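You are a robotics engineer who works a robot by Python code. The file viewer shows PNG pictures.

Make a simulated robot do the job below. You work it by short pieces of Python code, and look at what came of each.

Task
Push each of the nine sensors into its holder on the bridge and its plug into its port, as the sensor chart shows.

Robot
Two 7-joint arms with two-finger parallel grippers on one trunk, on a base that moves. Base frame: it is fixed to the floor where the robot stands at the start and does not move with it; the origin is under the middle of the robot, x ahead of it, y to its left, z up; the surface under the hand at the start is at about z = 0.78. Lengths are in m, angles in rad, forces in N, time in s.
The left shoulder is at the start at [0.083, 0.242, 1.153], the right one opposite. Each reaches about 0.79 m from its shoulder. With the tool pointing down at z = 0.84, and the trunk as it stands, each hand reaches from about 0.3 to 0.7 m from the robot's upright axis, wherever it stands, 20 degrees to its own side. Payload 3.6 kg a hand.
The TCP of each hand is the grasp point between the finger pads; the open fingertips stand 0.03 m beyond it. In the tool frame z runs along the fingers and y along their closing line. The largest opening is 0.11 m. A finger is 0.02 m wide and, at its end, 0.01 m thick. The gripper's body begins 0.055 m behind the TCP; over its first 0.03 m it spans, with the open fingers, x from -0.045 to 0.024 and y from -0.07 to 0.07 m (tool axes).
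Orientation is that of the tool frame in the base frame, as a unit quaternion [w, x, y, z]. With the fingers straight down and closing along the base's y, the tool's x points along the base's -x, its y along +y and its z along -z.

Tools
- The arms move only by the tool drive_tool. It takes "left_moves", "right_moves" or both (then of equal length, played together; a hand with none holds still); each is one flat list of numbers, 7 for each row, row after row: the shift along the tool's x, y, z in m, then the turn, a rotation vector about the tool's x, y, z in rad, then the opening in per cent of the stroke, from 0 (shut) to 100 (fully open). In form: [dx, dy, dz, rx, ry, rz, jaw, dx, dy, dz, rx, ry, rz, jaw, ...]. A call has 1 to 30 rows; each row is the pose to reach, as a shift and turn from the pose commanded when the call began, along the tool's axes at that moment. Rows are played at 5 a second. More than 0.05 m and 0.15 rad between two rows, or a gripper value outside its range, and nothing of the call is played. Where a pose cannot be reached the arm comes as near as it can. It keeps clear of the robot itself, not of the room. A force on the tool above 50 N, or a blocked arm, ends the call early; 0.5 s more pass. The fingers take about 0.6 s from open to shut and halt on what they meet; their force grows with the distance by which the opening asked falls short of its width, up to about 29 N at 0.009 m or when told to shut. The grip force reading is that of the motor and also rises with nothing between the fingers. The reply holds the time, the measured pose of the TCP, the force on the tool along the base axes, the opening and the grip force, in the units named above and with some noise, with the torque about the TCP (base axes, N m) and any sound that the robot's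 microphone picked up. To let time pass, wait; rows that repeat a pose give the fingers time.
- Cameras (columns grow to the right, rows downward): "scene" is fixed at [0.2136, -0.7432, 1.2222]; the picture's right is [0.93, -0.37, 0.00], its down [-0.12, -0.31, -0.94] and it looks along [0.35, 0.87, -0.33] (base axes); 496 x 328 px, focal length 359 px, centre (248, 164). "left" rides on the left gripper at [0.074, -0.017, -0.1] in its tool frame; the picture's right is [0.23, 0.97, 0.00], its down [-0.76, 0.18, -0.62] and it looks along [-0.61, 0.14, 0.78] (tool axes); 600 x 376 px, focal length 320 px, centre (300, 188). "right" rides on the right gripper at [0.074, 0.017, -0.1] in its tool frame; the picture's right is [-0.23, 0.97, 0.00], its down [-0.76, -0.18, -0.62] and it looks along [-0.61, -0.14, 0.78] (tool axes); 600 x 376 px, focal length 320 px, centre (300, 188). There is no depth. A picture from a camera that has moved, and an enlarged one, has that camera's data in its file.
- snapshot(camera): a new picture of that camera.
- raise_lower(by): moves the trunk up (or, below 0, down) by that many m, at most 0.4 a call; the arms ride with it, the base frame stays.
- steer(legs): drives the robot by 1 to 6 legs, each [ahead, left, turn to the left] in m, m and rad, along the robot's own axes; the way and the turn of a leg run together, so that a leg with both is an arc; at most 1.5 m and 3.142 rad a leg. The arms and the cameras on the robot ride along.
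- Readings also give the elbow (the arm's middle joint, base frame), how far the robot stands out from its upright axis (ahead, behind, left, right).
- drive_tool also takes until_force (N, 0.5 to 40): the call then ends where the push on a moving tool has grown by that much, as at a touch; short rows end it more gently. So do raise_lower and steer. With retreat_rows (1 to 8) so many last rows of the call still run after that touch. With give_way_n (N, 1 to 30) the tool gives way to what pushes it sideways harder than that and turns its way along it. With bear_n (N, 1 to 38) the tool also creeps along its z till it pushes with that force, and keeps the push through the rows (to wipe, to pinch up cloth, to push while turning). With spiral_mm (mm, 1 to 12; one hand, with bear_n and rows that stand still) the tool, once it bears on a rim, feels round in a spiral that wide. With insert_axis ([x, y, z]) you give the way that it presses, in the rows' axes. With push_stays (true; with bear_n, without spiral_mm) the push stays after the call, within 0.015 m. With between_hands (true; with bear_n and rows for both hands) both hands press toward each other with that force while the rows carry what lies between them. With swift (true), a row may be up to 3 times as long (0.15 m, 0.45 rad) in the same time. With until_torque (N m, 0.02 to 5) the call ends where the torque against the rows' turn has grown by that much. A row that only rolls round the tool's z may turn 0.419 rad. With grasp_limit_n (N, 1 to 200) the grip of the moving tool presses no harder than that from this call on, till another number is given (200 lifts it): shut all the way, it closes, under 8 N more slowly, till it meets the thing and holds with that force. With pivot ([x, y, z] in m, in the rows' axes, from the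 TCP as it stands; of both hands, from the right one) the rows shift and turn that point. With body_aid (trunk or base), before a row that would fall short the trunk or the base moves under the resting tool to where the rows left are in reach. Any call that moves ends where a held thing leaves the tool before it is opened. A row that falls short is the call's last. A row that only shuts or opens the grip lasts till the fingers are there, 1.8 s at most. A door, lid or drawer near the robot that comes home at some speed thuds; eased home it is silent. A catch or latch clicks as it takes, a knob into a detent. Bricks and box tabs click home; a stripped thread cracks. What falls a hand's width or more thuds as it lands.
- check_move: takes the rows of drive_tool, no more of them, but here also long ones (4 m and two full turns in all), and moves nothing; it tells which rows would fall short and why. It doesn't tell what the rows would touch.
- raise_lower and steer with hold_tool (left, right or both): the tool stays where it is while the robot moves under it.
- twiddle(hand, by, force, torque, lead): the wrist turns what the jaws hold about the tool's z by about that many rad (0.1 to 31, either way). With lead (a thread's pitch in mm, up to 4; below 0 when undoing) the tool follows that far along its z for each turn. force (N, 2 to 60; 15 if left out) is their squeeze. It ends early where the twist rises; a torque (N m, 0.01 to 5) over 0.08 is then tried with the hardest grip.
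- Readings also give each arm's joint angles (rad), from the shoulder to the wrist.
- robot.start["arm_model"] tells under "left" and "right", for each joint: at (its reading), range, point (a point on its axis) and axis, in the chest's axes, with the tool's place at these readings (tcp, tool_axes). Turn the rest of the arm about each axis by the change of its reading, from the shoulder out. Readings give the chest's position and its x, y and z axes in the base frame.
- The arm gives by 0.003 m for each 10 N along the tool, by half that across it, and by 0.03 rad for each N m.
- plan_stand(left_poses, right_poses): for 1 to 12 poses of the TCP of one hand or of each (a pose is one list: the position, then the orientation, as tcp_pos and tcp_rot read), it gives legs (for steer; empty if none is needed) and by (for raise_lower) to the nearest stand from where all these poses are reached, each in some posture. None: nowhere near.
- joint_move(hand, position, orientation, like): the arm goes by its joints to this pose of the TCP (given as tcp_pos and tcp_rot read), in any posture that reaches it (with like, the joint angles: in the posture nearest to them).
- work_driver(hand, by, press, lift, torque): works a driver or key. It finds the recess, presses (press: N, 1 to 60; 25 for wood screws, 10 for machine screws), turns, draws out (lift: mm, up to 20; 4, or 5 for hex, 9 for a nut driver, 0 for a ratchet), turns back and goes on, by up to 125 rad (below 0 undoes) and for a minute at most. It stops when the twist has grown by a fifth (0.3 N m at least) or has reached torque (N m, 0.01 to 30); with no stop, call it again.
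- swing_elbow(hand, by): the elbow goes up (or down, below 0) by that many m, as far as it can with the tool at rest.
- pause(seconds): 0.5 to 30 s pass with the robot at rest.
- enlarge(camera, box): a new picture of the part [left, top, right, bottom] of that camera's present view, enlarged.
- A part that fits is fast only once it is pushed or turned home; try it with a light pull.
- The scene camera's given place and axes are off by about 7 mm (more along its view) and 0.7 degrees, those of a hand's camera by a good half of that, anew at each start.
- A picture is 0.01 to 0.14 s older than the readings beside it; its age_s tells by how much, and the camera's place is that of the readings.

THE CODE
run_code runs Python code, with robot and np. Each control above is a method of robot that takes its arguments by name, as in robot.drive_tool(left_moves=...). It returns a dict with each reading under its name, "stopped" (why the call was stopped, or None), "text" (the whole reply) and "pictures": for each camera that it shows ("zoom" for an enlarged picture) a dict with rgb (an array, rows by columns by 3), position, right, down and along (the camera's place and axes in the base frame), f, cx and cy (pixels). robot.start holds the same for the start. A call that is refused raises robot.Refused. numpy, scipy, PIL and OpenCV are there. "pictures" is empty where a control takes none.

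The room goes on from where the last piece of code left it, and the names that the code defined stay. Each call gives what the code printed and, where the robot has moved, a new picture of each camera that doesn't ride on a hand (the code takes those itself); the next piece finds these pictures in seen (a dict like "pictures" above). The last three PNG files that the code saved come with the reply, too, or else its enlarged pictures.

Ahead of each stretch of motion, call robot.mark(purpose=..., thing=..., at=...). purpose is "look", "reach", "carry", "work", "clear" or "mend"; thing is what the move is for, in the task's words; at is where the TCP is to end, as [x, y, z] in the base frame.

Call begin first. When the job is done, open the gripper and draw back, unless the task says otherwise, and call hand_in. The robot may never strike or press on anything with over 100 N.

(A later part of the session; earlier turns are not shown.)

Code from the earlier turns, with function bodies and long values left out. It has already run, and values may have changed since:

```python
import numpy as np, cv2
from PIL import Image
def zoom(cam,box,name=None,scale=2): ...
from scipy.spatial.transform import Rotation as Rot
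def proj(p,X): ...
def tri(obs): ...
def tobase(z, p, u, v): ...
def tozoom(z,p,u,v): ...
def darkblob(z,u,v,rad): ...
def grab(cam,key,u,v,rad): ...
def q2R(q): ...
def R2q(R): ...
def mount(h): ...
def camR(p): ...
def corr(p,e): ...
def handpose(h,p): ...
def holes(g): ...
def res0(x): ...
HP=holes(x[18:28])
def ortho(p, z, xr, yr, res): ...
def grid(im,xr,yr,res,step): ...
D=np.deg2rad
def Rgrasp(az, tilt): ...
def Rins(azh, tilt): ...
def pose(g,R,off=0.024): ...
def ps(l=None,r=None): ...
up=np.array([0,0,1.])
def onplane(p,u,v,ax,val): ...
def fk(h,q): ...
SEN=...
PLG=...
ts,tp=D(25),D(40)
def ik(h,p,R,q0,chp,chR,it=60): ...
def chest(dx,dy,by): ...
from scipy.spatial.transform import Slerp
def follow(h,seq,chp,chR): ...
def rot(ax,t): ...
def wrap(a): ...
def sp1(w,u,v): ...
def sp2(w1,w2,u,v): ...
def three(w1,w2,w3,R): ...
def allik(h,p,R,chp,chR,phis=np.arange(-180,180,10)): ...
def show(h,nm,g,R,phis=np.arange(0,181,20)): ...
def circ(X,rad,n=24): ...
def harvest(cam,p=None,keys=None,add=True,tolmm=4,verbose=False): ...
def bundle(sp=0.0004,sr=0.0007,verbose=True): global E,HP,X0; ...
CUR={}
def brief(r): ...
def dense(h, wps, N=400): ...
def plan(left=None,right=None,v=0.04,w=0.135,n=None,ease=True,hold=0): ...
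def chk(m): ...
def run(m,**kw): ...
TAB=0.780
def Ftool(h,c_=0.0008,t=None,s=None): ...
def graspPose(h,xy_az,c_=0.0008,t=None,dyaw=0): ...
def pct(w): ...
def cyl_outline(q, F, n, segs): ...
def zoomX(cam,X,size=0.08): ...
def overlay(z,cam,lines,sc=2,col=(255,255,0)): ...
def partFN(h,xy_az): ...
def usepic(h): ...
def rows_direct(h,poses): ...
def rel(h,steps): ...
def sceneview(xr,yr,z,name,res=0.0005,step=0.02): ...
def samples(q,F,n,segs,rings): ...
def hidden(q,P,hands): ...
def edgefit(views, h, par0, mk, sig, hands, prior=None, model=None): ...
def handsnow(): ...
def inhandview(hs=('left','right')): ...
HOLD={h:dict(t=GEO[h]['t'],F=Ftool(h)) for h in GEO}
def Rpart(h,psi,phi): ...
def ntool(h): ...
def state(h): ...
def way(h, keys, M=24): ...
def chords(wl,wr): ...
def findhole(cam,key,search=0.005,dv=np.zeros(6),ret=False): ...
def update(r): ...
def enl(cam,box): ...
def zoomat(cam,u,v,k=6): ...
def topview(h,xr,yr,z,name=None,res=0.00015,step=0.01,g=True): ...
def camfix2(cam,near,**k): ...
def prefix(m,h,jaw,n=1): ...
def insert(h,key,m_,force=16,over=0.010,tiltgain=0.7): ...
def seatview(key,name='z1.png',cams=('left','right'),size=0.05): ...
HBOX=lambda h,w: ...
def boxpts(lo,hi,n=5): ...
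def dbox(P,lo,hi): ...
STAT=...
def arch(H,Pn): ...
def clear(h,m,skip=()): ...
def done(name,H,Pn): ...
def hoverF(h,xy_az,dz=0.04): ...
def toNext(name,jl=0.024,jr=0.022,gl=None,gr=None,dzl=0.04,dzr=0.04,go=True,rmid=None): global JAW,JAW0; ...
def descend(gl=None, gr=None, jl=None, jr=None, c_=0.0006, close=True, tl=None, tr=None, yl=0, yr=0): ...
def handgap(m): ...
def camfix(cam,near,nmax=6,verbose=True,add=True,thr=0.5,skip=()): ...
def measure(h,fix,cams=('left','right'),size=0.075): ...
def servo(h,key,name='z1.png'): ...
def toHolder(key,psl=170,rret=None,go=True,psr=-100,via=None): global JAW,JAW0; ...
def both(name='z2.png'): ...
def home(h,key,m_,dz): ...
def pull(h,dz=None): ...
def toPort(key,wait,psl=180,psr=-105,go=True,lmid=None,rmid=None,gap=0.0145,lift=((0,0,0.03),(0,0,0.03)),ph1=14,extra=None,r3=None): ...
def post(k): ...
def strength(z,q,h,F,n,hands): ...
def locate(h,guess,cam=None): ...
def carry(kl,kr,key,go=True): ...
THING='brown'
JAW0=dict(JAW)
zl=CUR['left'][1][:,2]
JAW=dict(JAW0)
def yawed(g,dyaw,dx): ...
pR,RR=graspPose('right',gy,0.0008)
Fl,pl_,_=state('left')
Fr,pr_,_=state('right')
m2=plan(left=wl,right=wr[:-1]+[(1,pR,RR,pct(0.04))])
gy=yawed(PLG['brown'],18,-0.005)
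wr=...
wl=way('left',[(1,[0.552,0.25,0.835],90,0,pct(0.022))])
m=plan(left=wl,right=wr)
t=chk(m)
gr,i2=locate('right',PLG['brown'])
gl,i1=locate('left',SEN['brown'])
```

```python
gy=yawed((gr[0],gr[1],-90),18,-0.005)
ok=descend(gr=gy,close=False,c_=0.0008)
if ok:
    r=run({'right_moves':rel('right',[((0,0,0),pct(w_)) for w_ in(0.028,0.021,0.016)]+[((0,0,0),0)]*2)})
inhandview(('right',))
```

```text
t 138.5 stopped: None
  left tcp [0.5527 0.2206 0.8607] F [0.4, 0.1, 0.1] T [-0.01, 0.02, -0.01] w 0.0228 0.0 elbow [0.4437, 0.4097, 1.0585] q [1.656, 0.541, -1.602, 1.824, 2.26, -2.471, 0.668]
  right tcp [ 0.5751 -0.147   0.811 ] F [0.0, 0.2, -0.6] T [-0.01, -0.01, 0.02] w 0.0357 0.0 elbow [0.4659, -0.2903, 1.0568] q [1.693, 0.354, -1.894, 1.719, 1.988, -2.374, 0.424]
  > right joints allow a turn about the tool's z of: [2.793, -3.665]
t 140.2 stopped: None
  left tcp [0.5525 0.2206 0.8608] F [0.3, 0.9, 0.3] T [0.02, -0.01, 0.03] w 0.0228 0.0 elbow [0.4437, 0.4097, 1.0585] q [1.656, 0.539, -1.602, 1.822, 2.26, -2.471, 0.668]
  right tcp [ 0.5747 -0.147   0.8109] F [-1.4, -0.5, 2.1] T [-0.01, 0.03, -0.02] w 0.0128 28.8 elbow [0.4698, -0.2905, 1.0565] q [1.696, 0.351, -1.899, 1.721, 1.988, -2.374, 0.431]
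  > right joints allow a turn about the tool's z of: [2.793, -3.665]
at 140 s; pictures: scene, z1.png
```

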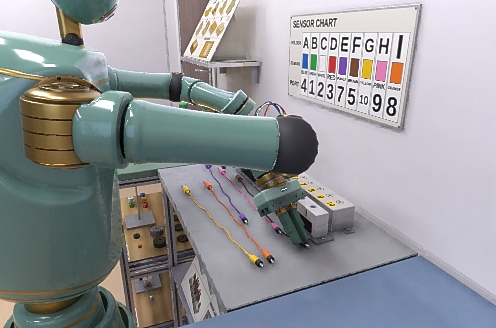

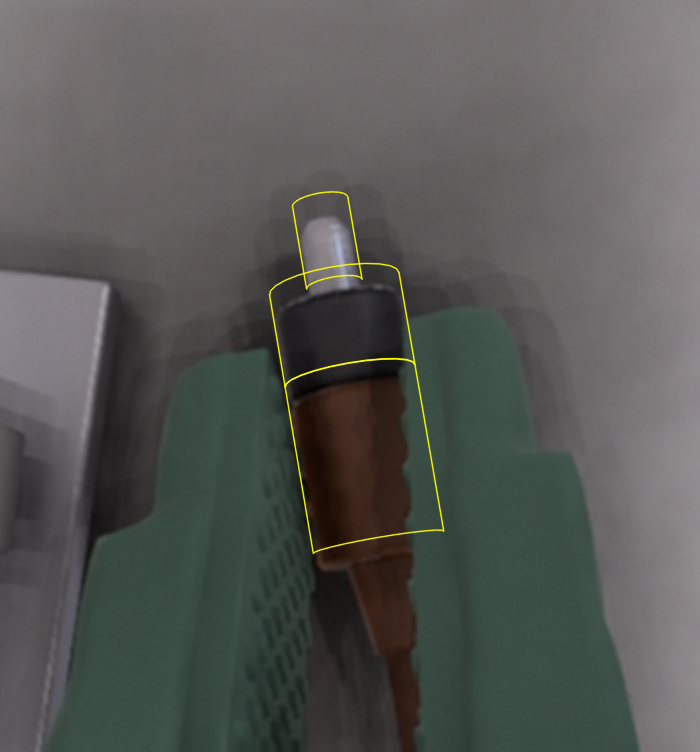

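```python
HOLD['right']['F']=Ftool('right')-ntool('right')*0.0022
Fl,pl_,_=state('left'); Fr,pr_,_=state('right'); print(Fr,pr_)
wr=way('right',[(0.15,Fr+[0,-0.012,0.009],pr_,0,0),(0.55,[0.584,Fr[1]-0.077,Fr[2]+0.012],-78,0,0),(1,[0.585,Fr[1]-0.142,Fr[2]+0.008],-90,0,0)])
wl=way('left',[(0.15,Fl+[0,-0.012,0],90,0,JAW['left']),(0.55,[0.557,0.172,0.826],90,0,JAW['left']),(1,[0.583,0.109,0.815],90,0,JAW['left'])])
m=plan(left=wl,right=wr,v=0.022); t=chk(m); clear('left',m); clear('right',m); handgap(m)
if 'every row' in t:
    robot.mark(purpose='carry',thing='brown lead away from the fitted sensors',at=[float(x) for x in wr[-1][1]])
    r=run(m); gl,i1=locate('left',(0.584,0.0915,90)); Image.fromarray(i1).save('z1.png')
    topview('left',(0.54,0.63),(0.06,0.15),0.782,'z2.png',res=0.00012,step=0.005); both('z3.png')
```

```text
[ 0.5844 -0.1767  0.7882] -71.89246016193201
9 rows; every row is in reach
 clear left {'bridge': (10, 'f1', 9), 'table': (28, 't1', 9), 'plate': (23, 't1', 9), 'loop green': (28, 'body', 1), 'loop white': (25, 'body', 3), 'loop red': (17, 'body', 6), 'post C': (27, 'body', 1), 'post D': (22, 'body', 3)}
 clear right {'bridge': (3, 'body', 4), 'table': (10, 't2', 1), 'plate': (17, 't2', 1)}
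 hand gap mm [49 46 43 42 43 42 43 46 47]
t 142.5 stopped: None
  left tcp [0.582  0.0798 0.8383] F [-0.4, 0.0, 0.2] T [0.0, -0.01, 0.0] w 0.0228 0.1 elbow [0.4747, 0.2648, 1.043] q [1.621, 0.068, -1.609, 1.349, 2.22, -2.449, 0.648]
  right tcp [ 0.5857 -0.2874  0.8182] F [0.0, 0.2, 0.2] T [-0.01, -0.01, 0.02] w 0.0128 28.4 elbow [0.4241, -0.3859, 1.0663] q [1.71, 0.684, -1.866, 1.695, 1.97, -2.325, 0.347]
  > left joints allow a turn about the tool's z of: [3.84, -2.967]
  > right joints allow a turn about the tool's z of: [2.793, -3.491]
locate left [ 0.5861  0.0911 87.0251] (33, 42)
at 144 s; pictures: scene, z1.png, z2.png, z3.png
```

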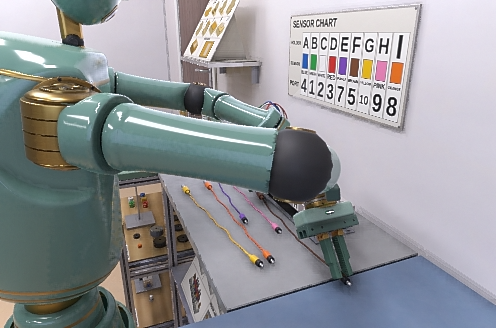

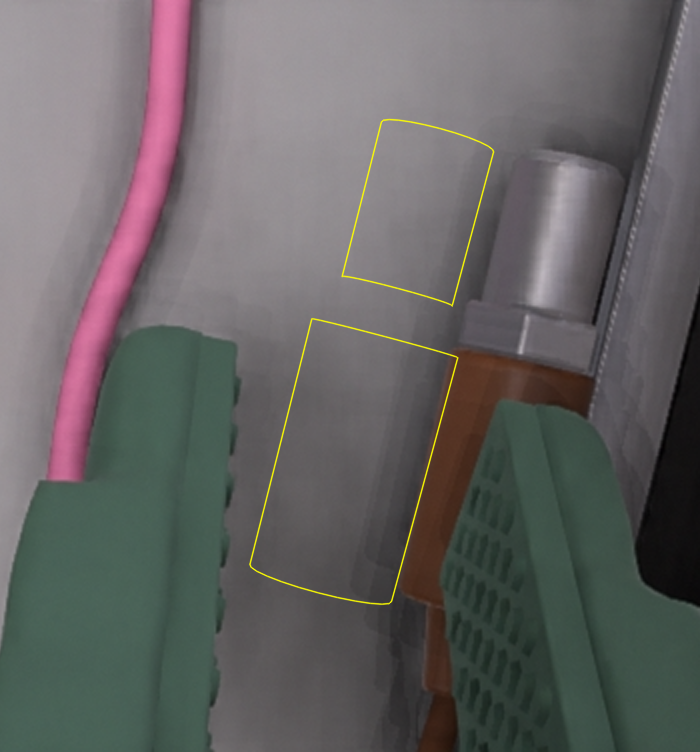

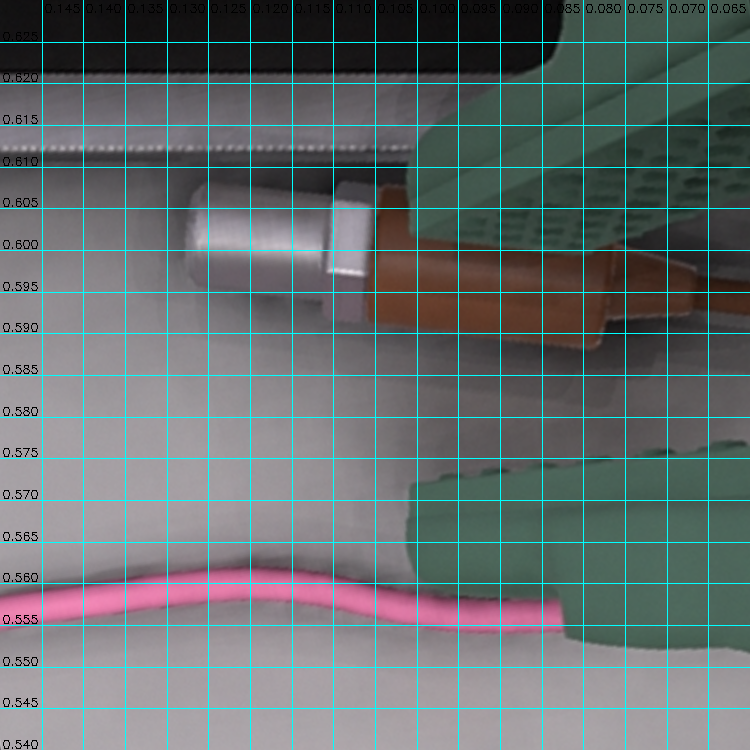

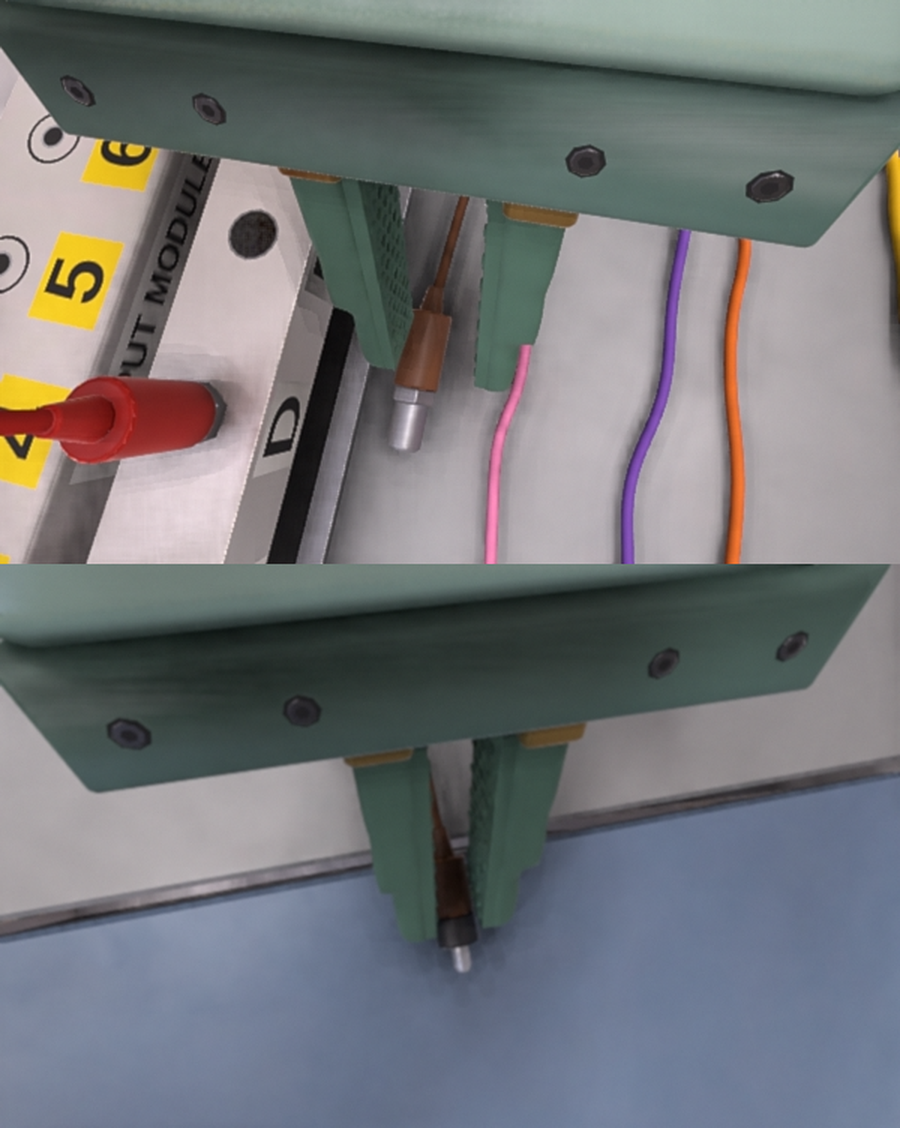

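```python
gl,i1=locate('left',(0.5975,0.0915,84)); Image.fromarray(i1).save('z1.png')
dv,Fh=camfix('left',HP['E'],add=False)
topview('left',(0.60,0.66),(0.06,0.15),0.8419,'z2.png',res=0.0001,step=0.005)
def rolledPose(g,c_,rho,dx=0):
    az=D(g[2]); n=np.array([np.cos(az),np.sin(az),0]); F=np.array([g[0]+dx,g[1],TAB+0.008])+n*0.0185
    R=rot(n,-D(rho))@Rgrasp(az,ts); return F-R@Ftool('left',c_),R
pL,RL=rolledPose(gl,0.003,7); print(pL,RL[:,2],CUR['left'][0])
STAT['bridge']=((0.619,-0.159,0.818),(0.653,0.306,0.842)); STAT['plate']=((0.6112,-0.178,0.7),(0.661,0.325,0.7832))
m=dict(left_moves=rows_direct('left',[(pL+up*z,RL,pct(0.0185)) for z in(0.02,0.012,0.006,0)])); chk(m); clear('left',m)
for sg in(1,-1):
    for yy in(0.00925,0.0197): print(sg,yy,pL+RL@[-0.0098,sg*yy,0.0299])
```

```text
locate left [ 0.5967  0.0922 83.3323] (63, 72)
camfix left shift mm [0.26 0.19 0.12] rot [ 0.   0.1 -0. ] {'E': 0.97} res px 0.0
[0.5922 0.0813 0.814 ] [ 0.1588  0.4069 -0.8996] [0.582  0.0798 0.8383]
4 rows; every row is in reach
 clear left {'bridge': (2, 'f1', 1), 'table': (1, 't2', 4), 'plate': (1, 't1', 4), 'post D': (29, 't1', 1)}
1 0.00925 [0.6056 0.0836 0.7842]
1 0.0197 [0.6159 0.0824 0.7854]
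-1 0.00925 [0.5873 0.0857 0.7819]
-1 0.0197 [0.577  0.0869 0.7806]
at 144 s; pictures: scene, z1.png, z2.png
```

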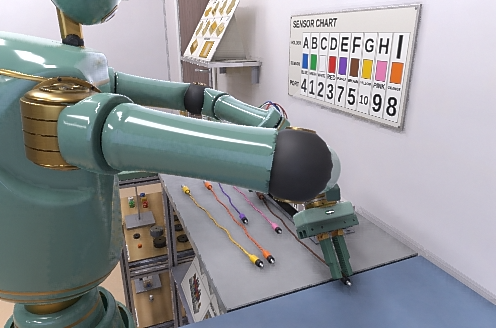

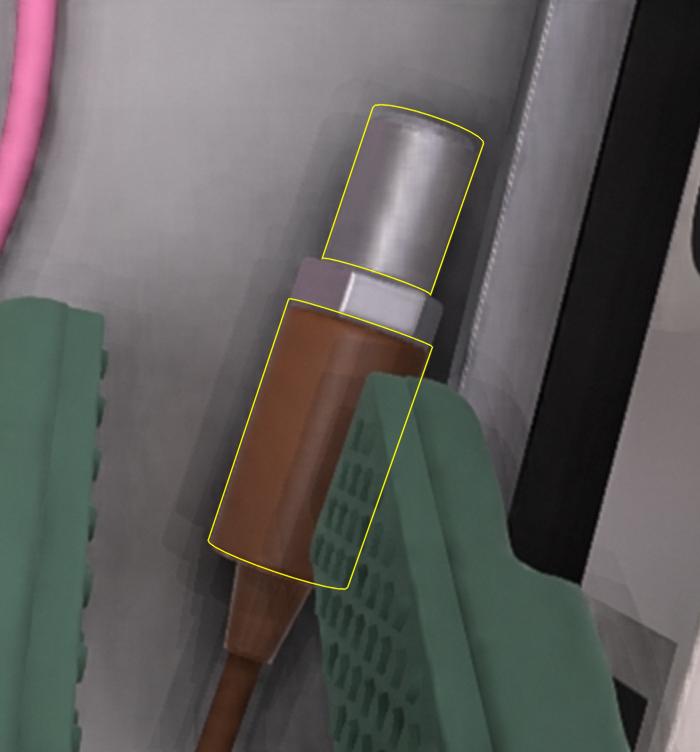

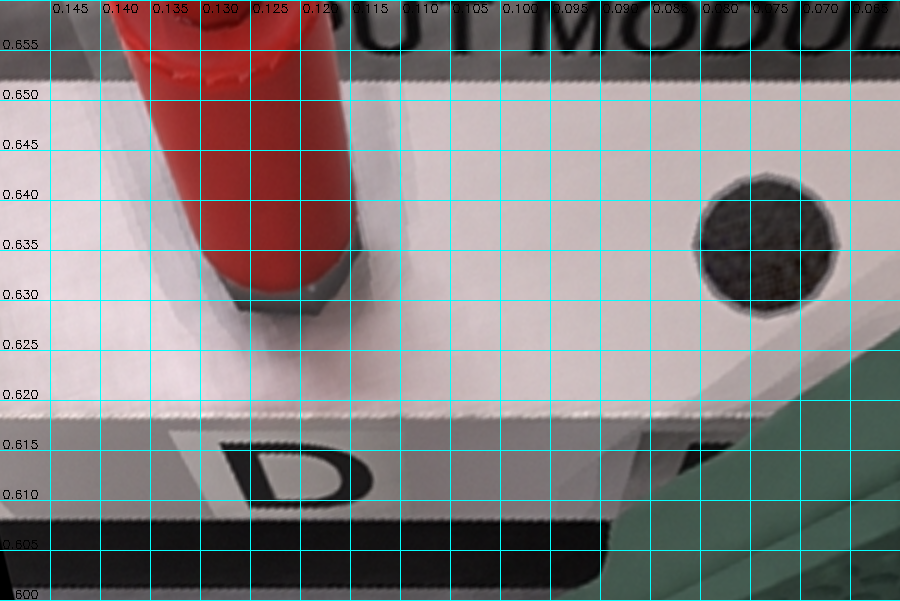

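```python
pL,RL=rolledPose(gl,0.0032,7.5,-0.0007); nb=np.array([np.cos(D(gl[2])),np.sin(D(gl[2])),0]); ur=rot(nb,-D(7.5))@up; print(ur)
j=pct(0.0183)
m=dict(left_moves=rows_direct('left',[(pL+ur*z,RL,j) for z in(0.022,0.016,0.011,0.007,0.004,0.0015,0)])); chk(m); clear('left',m)
robot.mark(purpose='mend',thing='brown sensor, drifted near the bridge',at=[float(x) for x in pL])
r=run(m,until_force=4); print(pL)
inhandview(('left',)); both()
```

```text
[-0.1296  0.0152  0.9914]
7 rows; every row is in reach
 clear left {'bridge': (3, 'f1', 7), 'table': (1, 't2', 7), 'plate': (2, 't1', 7), 'post D': (30, 't1', 1)}
Traceback (most recent call last):
  File "code80", line 6, in <module>
    r=run(m,until_force=4); print(pL)
  File "code19", line 47, in run
    r=robot.drive_tool(**m,**kw)
Refused: row 1 steps farther than a row can; nothing moved
at 144 s; pictures: scene
```

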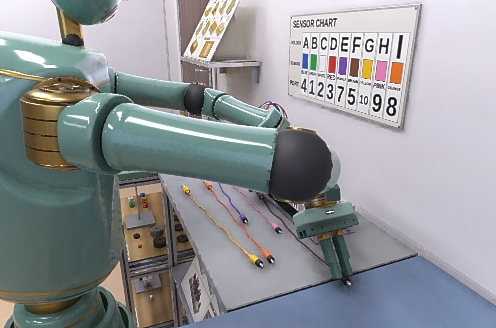

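```python
p0,R0_=CUR['left']; Rh=Slerp([0,1],Rot.from_matrix([R0_,RL]))(0.55).as_matrix()
m=dict(left_moves=rows_direct('left',[(p0*0.45+(pL+ur*0.021)*0.55,Rh,j)]+[(pL+ur*z,RL,j) for z in(0.021,0.015,0.010,0.006,0.003,0.001,0)])); clear('left',m)
r=run(m,until_force=4); print(pL)
inhandview(('left',)); both()
```

```text
clear left {'bridge': (3, 'f1', 8), 'table': (1, 't2', 8), 'plate': (2, 't1', 8), 'post D': (31, 't1', 2)}
t 146.2 stopped: None
  left tcp [0.592  0.0811 0.8141] F [-0.6, 0.8, 3.3] T [0.02, -0.06, 0.02] w 0.0191 0.2 elbow [0.4671, 0.2762, 1.0076] q [1.508, 0.105, -1.55, 1.44, 1.925, -2.416, 0.562]
  right tcp [ 0.5853 -0.2884  0.8186] F [-0.5, -0.6, 0.1] T [-0.01, -0.03, 0.0] w 0.0128 28.9 elbow [0.4248, -0.3863, 1.0634] q [1.71, 0.686, -1.866, 1.696, 1.97, -2.325, 0.347]
  > left joints allow a turn about the tool's z of: [3.665, -2.618]
[0.5913 0.0814 0.8142]
at 146 s; pictures: scene, z1.png, z2.png
```

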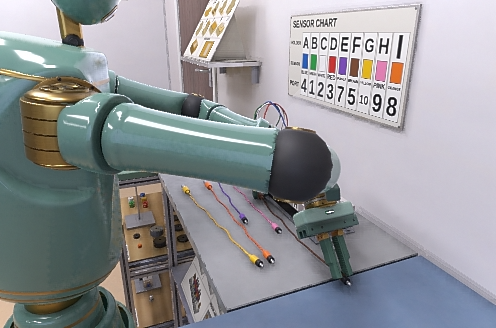

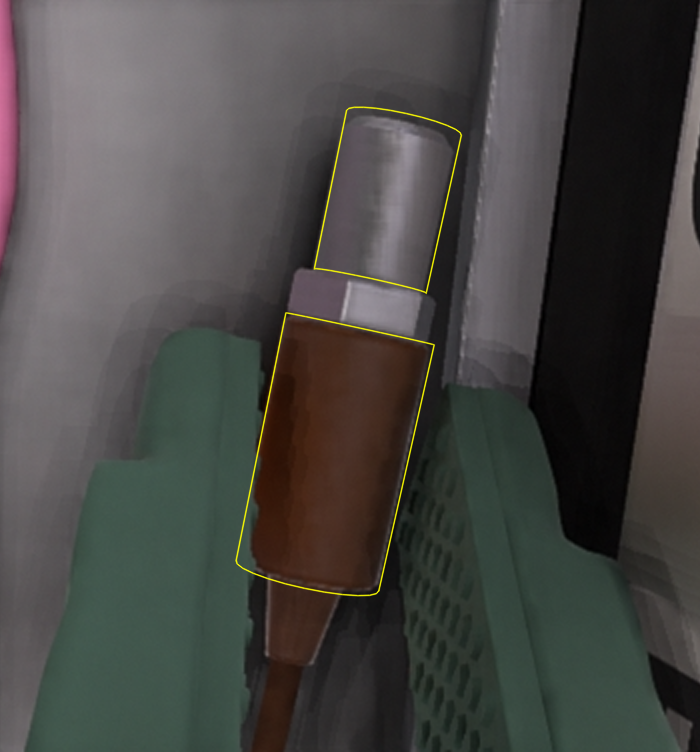

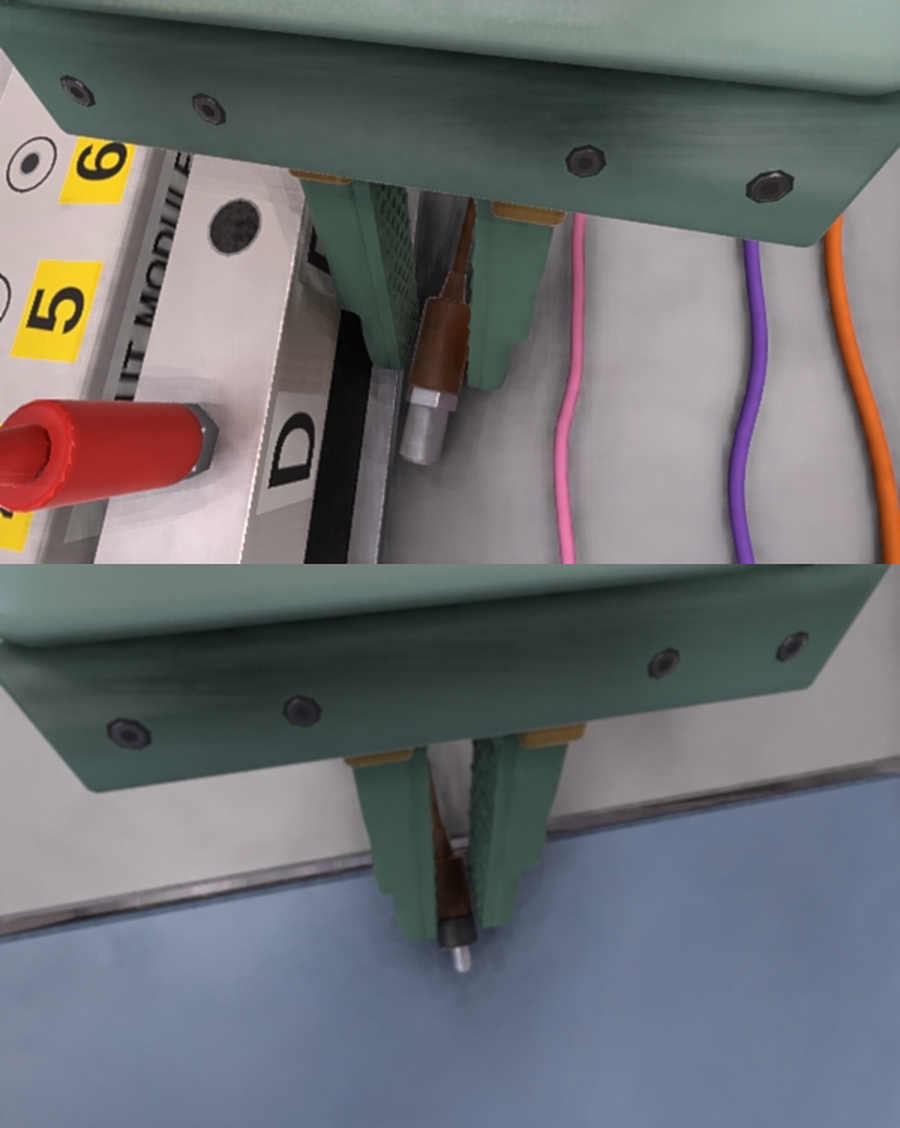

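```python
r=run({'left_moves':rel('left',[((-0.0005,0,0.0003),pct(0.0155)),((-0.0005,0,0.0003),0),((-0.0005,0,0.0003),0)])})
HOLD['left']['F']=Ftool('left',0.0032); inhandview(('left',))
STAT['bridge']=((0.6185,-0.159,0.818),(0.653,0.306,0.842))
Fl,pl_,_=state('left'); Fr,pr_,_=state('right'); T=HP[5]+[0,0,0.0145]; print(state('left'),state('right'))
kl=[(0.17,Fl+[-0.025,-0.003,0.032],pl_+3,10,0),(0.55,[0.545,0.055,0.885],122,62,0),(0.85,[0.567,0.02,0.90],166,90,0),(1,[0.567,0.02,0.90],170,90,0)]
kr=[(0.17,Fr+[0,0.003,0.026],pr_,10,0),(0.55,[0.62,-0.235,0.90],-94,62,0),(0.85,[0.705,0.02,0.885],-103,90,0),(0.95,T+[-0.001,-0.006,0.009],-103,90,0),(1,T,-103,90,0)]
carry(kl,kr,5,go=False)
```

```text
t 147.6 stopped: None
  left tcp [0.5911 0.0809 0.8139] F [-0.1, 0.2, 1.7] T [0.02, -0.02, -0.03] w 0.0146 26.9 elbow [0.4653, 0.2763, 1.0095] q [1.508, 0.106, -1.55, 1.443, 1.932, -2.412, 0.56]
  right tcp [ 0.5855 -0.2884  0.8183] F [0.7, 0.3, -0.3] T [0.0, -0.05, 0.0] w 0.0128 28.9 elbow [0.4248, -0.3863, 1.0634] q [1.71, 0.686, -1.866, 1.696, 1.97, -2.325, 0.349]
  > left joints allow a turn about the tool's z of: [3.665, -2.618]
(array([0.5979, 0.11  , 0.7875]), np.float64(83.17453434382382), np.float64(0.2088223506344166)) (array([ 0.5853, -0.3193,  0.795 ]), np.float64(-90.25780017609372), np.float64(0.45477273384606187))
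[[0.042 0.125 0.17  0.25  0.333 0.417 0.5   0.55  0.625 0.708 0.792 0.85  0.917 1.   ]
 [0.349 0.347 0.345 0.336 0.319 0.299 0.278 0.264 0.228 0.173 0.139 0.139 0.157 0.167]
 [0.35  0.349 0.348 0.344 0.334 0.317 0.297 0.286 0.267 0.244 0.227 0.223 0.223 0.223]
 [0.185 0.213 0.233 0.28  0.346 0.418 0.473 0.492 0.492 0.451 0.394 0.363 0.336 0.329]]
22 rows; every row is in reach
 clear left {'bridge': (5, 'f1', 1), 'plate': (10, 't1', 1), 'loop red': (27, 'body', 5), 'post D': (34, 'f1', 1)}
 clear right {'bridge': (28, 'cam', 22), 'module': (18, 't1', 22), 'wall': (28, 'body', 22), 'loop blue': (32, 't1', 22), 'post 4': (26, 't1', 22)}
 hand gap mm [ 38  57 100 145 187 227 255 271 276 279 262 241 215 187 160 135 119  98  78  69  65  64]
 left wrist-shoulder min 0.2886550058276708
at 148 s; pictures: scene, z1.png
```

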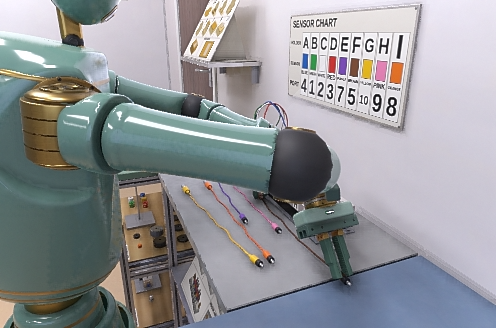

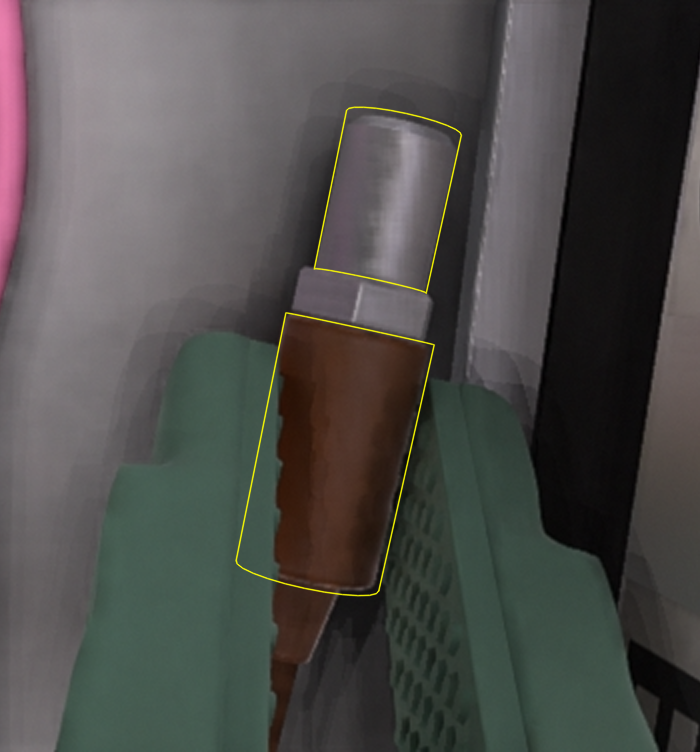

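```python
T=HP[5]+[0,0,0.016]
kr=[(0.17,Fr+[0,0.003,0.026],pr_,10,0),(0.55,[0.62,-0.235,0.90],-94,62,0),(0.85,[0.705,0.02,0.885],-103,90,0),(0.95,T+[-0.001,-0.006,0.009],-103,90,0),(1,T,-103,90,0)]
r=carry(kl,kr,5)
if r: mr=servo('right',5); both()
```

```text
[[0.042 0.125 0.17  0.25  0.333 0.417 0.5   0.55  0.625 0.708 0.792 0.85  0.917 1.   ]
 [0.349 0.347 0.345 0.336 0.319 0.299 0.278 0.264 0.228 0.173 0.139 0.139 0.157 0.167]
 [0.35  0.349 0.348 0.344 0.334 0.317 0.297 0.286 0.267 0.244 0.227 0.223 0.223 0.223]
 [0.185 0.213 0.233 0.28  0.346 0.418 0.473 0.492 0.492 0.451 0.394 0.363 0.336 0.329]]
22 rows; every row is in reach
 clear left {'bridge': (5, 'f1', 1), 'plate': (10, 't1', 1), 'loop red': (27, 'body', 5), 'post D': (34, 'f1', 1)}
 clear right {'bridge': (29, 'cam', 22), 'module': (19, 't1', 22), 'wall': (28, 'body', 22), 'loop blue': (32, 't1', 22), 'post 4': (26, 't1', 22)}
 hand gap mm [ 38  57 100 144 187 227 255 271 276 279 262 241 215 188 160 135 119  98  78  69  65  64]
 left wrist-shoulder min 0.2886550058276708
t 152.4 stopped: None
  left tcp [0.5409 0.0243 0.929 ] F [-0.2, 0.3, 0.9] T [-0.06, 0.0, -0.02] w 0.0145 26.6 elbow [0.3449, 0.2866, 0.8403] q [0.805, 0.134, -1.103, 2.243, 0.356, -2.105, 1.597]
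  right tcp [0.7071 0.0723 0.8844] F [0.8, 0.6, 0.7] T [-0.01, -0.02, 0.02] w 0.0128 29.1 elbow [0.4584, -0.2632, 0.9962] q [1.438, 0.258, -1.225, 1.164, 1.925, -1.061, -0.384]
  > left joints allow a turn about the tool's z of: [6.283, -1.571]
  > right joints allow a turn about the tool's z of: [3.84, -2.618]
camfix left shift mm [-0.24 -0.18 -1.31] rot [-1.5 -0.3  0.4] {5: 0.54, 6: 0.53, 'E': 0.9, 7: 0.61, 'F': 0.96, 8: 0.62} res px 0.22
camfix right shift mm [-0.26  0.3  -0.19] rot [-0.3  0.7 -2.8] {5: 0.6, 6: 0.78, 'E': 0.94} res px 0.18
measure right ['left', 'right'] dF(tool) mm [-1.2   0.04  2.18] tilt deg [ 0.47 -0.69] (73, 103)
tip - hole mm [-0.04  2.56  5.75] lean deg [ 1.   -0.08]
at 152 s; pictures: scene, z1.png, z2.png
```

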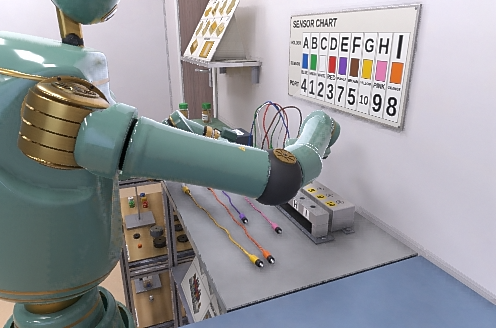

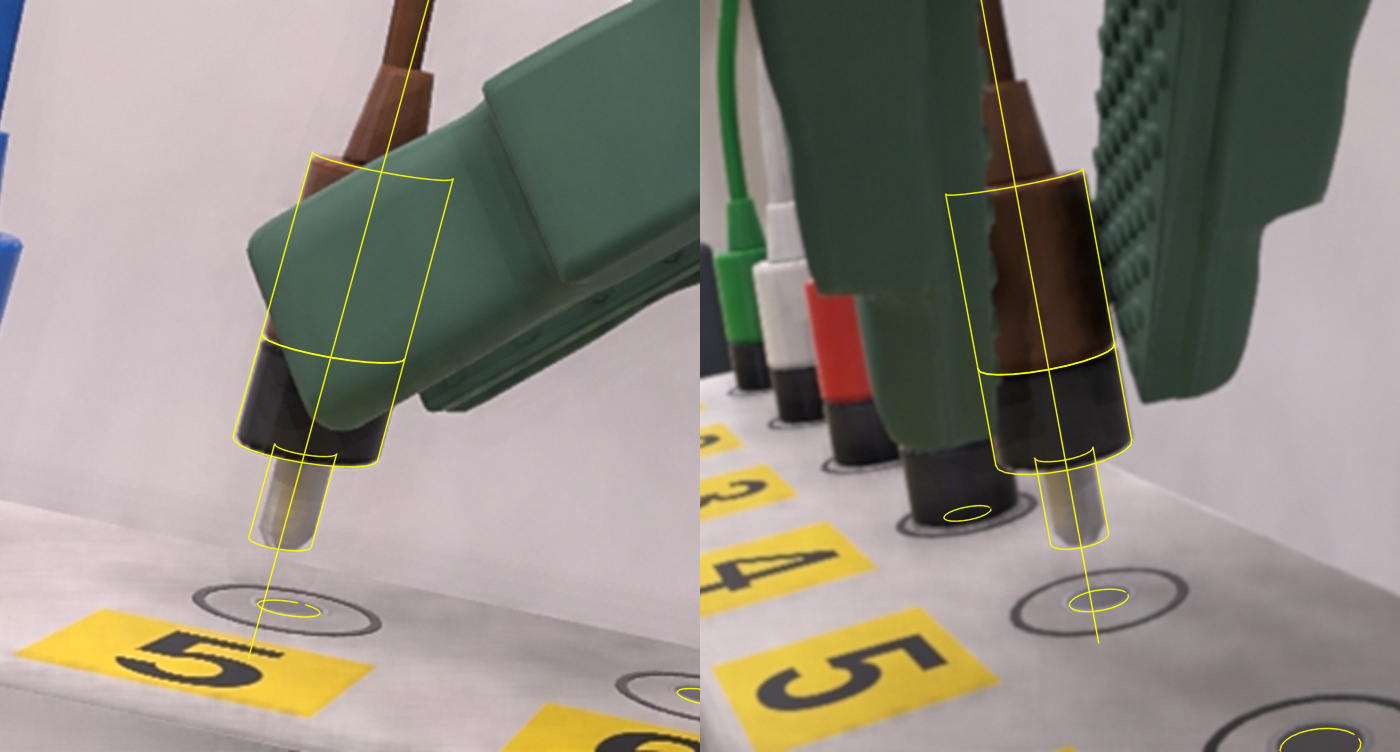

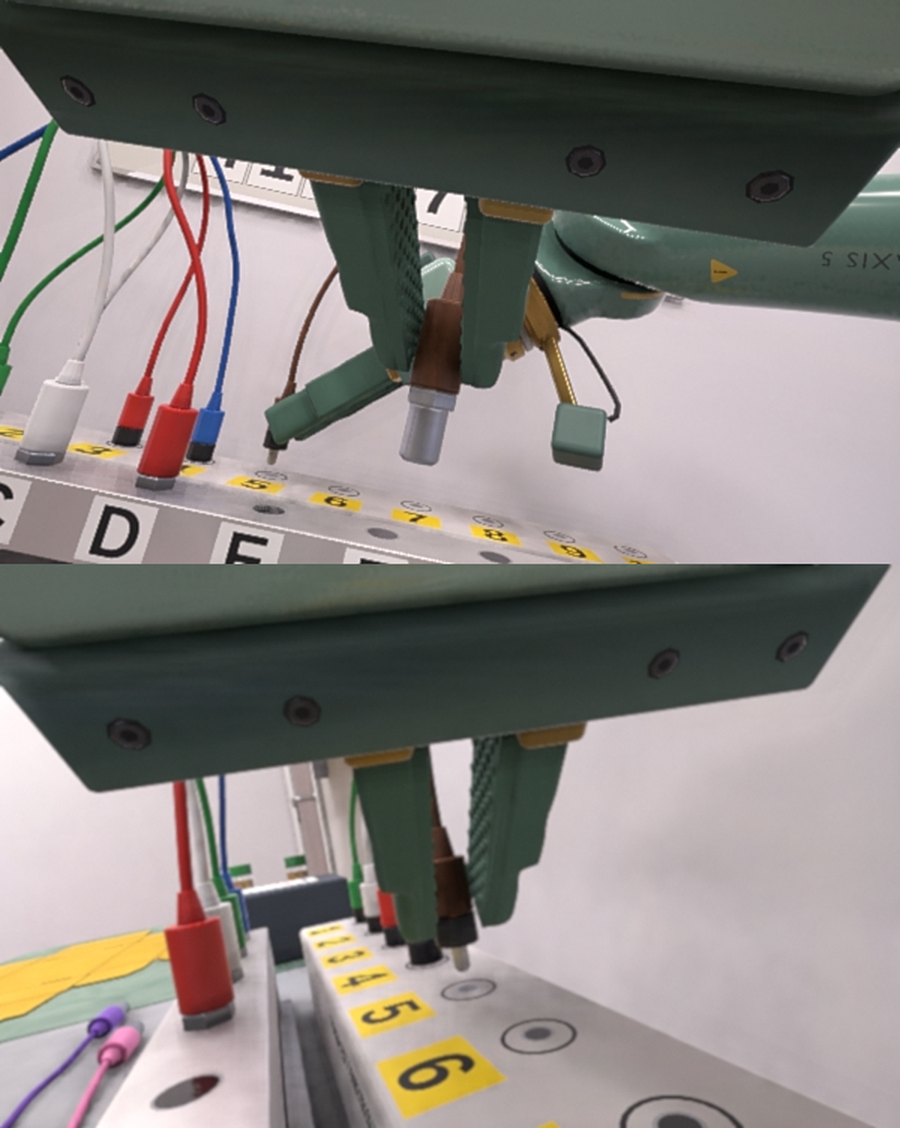

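```python
r=home('right',5,mr,None); post(5)
```

```text
t 155.4 stopped: stopped in row 12 (right hand): the force on the tool changed by as much as was asked; the commanded pose now lies on the row's line, as far along as the tool got
  left tcp [0.5395 0.0241 0.9293] F [0.2, 0.4, -0.8] T [0.0, 0.02, 0.0] w 0.0145 26.6 elbow [0.3449, 0.2866, 0.8403] q [0.803, 0.134, -1.105, 2.246, 0.354, -2.107, 1.597]
  right tcp [0.7072 0.0697 0.8695] F [-1.6, 0.1, 1.1] T [0.03, 0.04, 0.0] w 0.0128 30.0 elbow [0.4562, -0.2635, 0.9865] q [1.401, 0.253, -1.206, 1.14, 1.93, -1.052, -0.431]
  > right joints allow a turn about the tool's z of: [3.84, -2.618]
  > heard: snap
  > stopped in row 12 (right hand): the force on the tool changed by as much as was asked; the commanded pose now lies on the row's line, as far along as the tool got
went 14.9 of 14.7 mm
t 156.7 stopped: stopped in row 4 (right hand): the force on the tool changed by as much as was asked; the commanded pose now lies on the row's line, as far along as the tool got
  left tcp [0.5397 0.0239 0.9292] F [-0.3, 0.0, 0.4] T [0.0, 0.02, 0.01] w 0.0145 26.8 elbow [0.3449, 0.2866, 0.8403] q [0.803, 0.134, -1.105, 2.244, 0.354, -2.105, 1.597]
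  right tcp [0.7077 0.0703 0.8693] F [-2.9, -0.9, -2.4] T [-0.09, 0.09, 0.04] w 0.0128 28.8 elbow [0.4568, -0.2611, 0.9905] q [1.408, 0.248, -1.21, 1.131, 1.934, -1.066, -0.422]
  > right joints allow a turn about the tool's z of: [3.84, -2.618]
  > stopped in row 4 (right hand): the force on the tool changed by as much as was asked; the commanded pose now lies on the row's line, as far along as the tool got
pull: rose -0.2 mm held
at 157 s; pictures: scene, z1.png, z2.png
```

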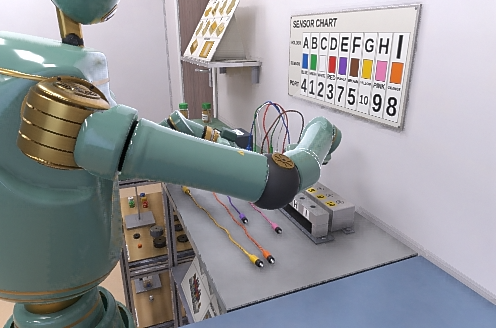

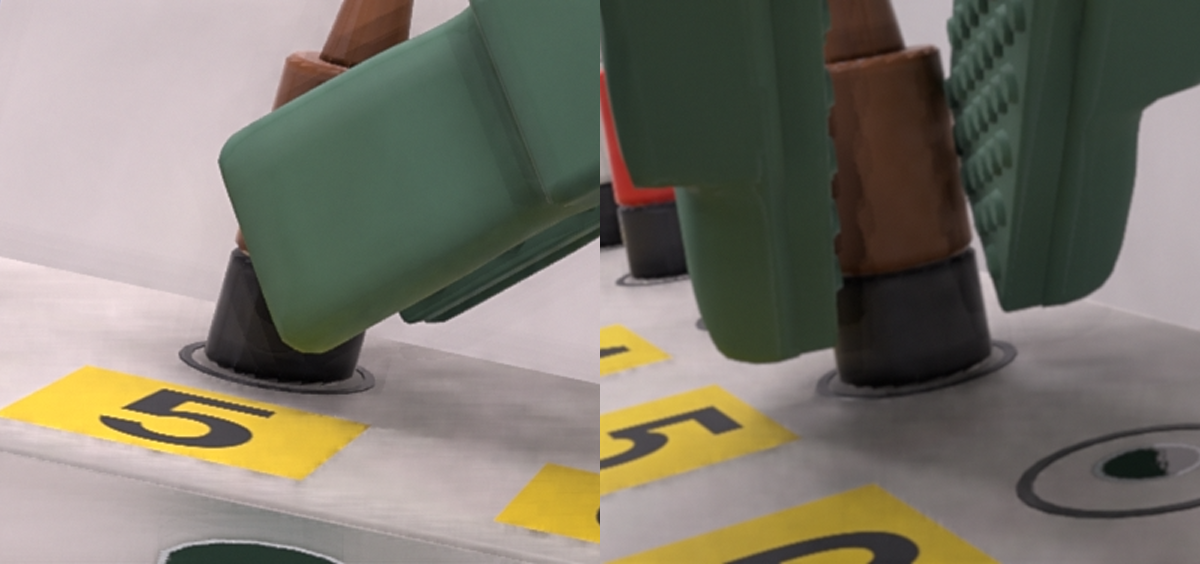

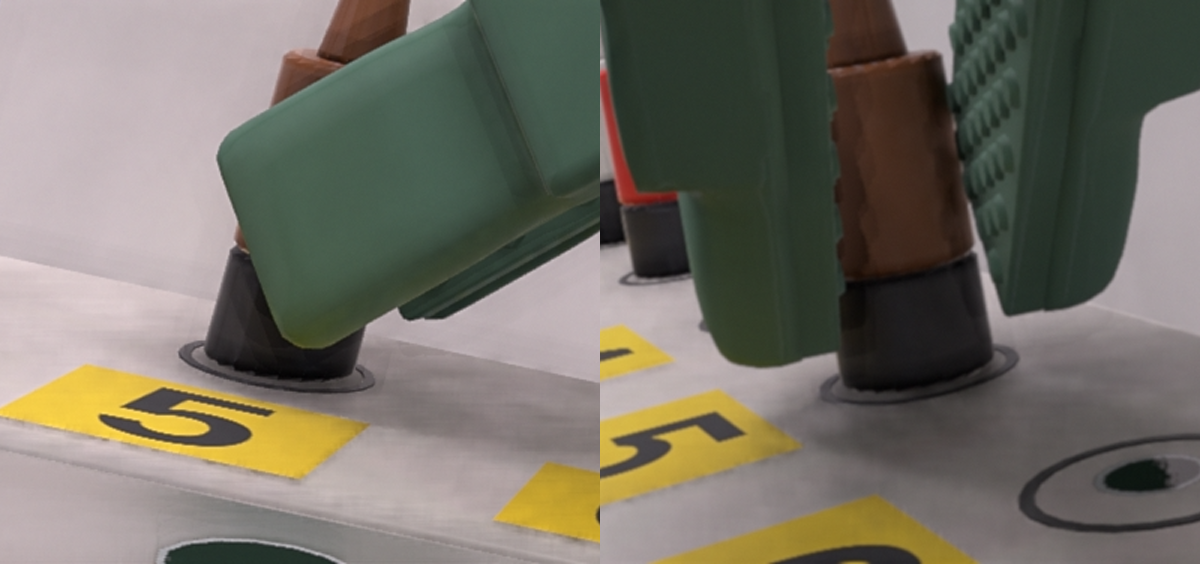

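```python
HOLD['right']['F']=Ftool('right')
def toHolder(key,psl=170,rret=None,go=True,psr=-100,via=None,u0=0.3):
    global JAW0,JAW
    JAW0=dict(JAW); JAW['right']=pct(0.024)
    Fr,pr_,_=state('right'); Fl,pl_,_=state('left'); zr=CUR['right'][1][:,2]; hov=HP[key]+[0,0,0.0225]
    if rret is None: rret=[0.668,min(HP[key][1]-0.135,Fr[1]-0.08),0.895]
    rret=np.array(rret); F1=Fr-zr*0.03; F2=F1*0.45+rret*0.55; F2[0]=max(F2[0],F1[0]-0.008)
    wr=way('right',[(0.22,F1,pr_,90,pct(0.024)),(0.55,F2,pr_,90,pct(0.022)),(1,rret,psr,90,pct(0.02))])
    hd=np.array([np.cos(D(psl)),np.sin(D(psl)),0])
    keys=[(u0,Fl+(hov-Fl)*0.03,pl_+(psl-pl_)*0.3,90,0)]+([(0.62,np.array(via),(pl_+psl)/2,90,0)] if via is not None else [])+[(0.85,hov+hd*0.008+up*0.010,psl,90,0),(1,hov,psl,90,0)]
    wl=way('left',keys)
    m=prefix(plan(left=wl,right=wr,v=0.035),'right',pct(0.024),2); JAW=dict(JAW0); t=chk(m); clear('left',m,('table',)); clear('right',m,('table',)); handgap(m)
    if go and 'every row' in t:
        robot.mark(purpose='carry',thing='%s sensor to holder %s'%(THING,key),at=[float(x) for x in wl[-1][1]]); return run(m)
r=toHolder('F',psl=158,u0=0.4)
if r: ml=servo('left','F'); both()
```

```text
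10 rows; every row is in reach
 clear left {'bridge': (30, 't1', 10)}
 clear right {'bridge': (15, 'cam', 1), 'module': (3, 't2', 1), 'wall': (27, 'body', 1), 'loop blue': (38, 't1', 1), 'post 4': (28, 't1', 1), 'post 5': (3, 't1', 1)}
 hand gap mm [ 66  66  65  67  75  89  94  92 105 110]
t 159.7 stopped: None
  left tcp [0.612  0.0344 0.894 ] F [0.3, 0.4, 0.0] T [0.0, 0.02, -0.01] w 0.0145 26.9 elbow [0.3797, 0.3672, 0.8864] q [0.979, 0.382, -1.134, 2.072, 0.405, -1.497, 1.401]
  right tcp [ 0.6634 -0.131   0.9296] F [-0.6, 0.3, 0.3] T [0.01, 0.0, -0.06] w 0.0207 0.1 elbow [0.3871, -0.4145, 1.0167] q [1.382, 0.801, -1.073, 1.517, 2.272, -1.319, -0.508]
  > left joints allow a turn about the tool's z of: [5.934, -2.094]
  > right joints allow a turn about the tool's z of: [4.014, -2.793]
camfix left shift mm [ 0.09  0.43 -1.53] rot [-2.  -0.6  0.1] {'F': 0.95, 'E': 0.78, 'G': 0.96, 7: 0.27, 6: 0.51, 8: 0.52, 'H': 0.93, 9: 0.47, 'I': 0.93} res px 0.32
camfix right shift mm [ 0.44  0.44 -0.96] rot [-0.   0.  -1.1] {'F': 0.94, 'E': 0.52, 'G': 0.97, 7: 0.83, 6: 0.69, 8: 0.85, 'H': 0.95} res px 0.14
measure left ['left', 'right'] dF(tool) mm [-0.12  0.05  0.15] tilt deg [0.18 0.41] (118, 141)
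tip - hole mm [ 1.04 -0.56  5.16] lean deg [0.41 0.43]
at 160 s; pictures: scene, z1.png, z2.png
```

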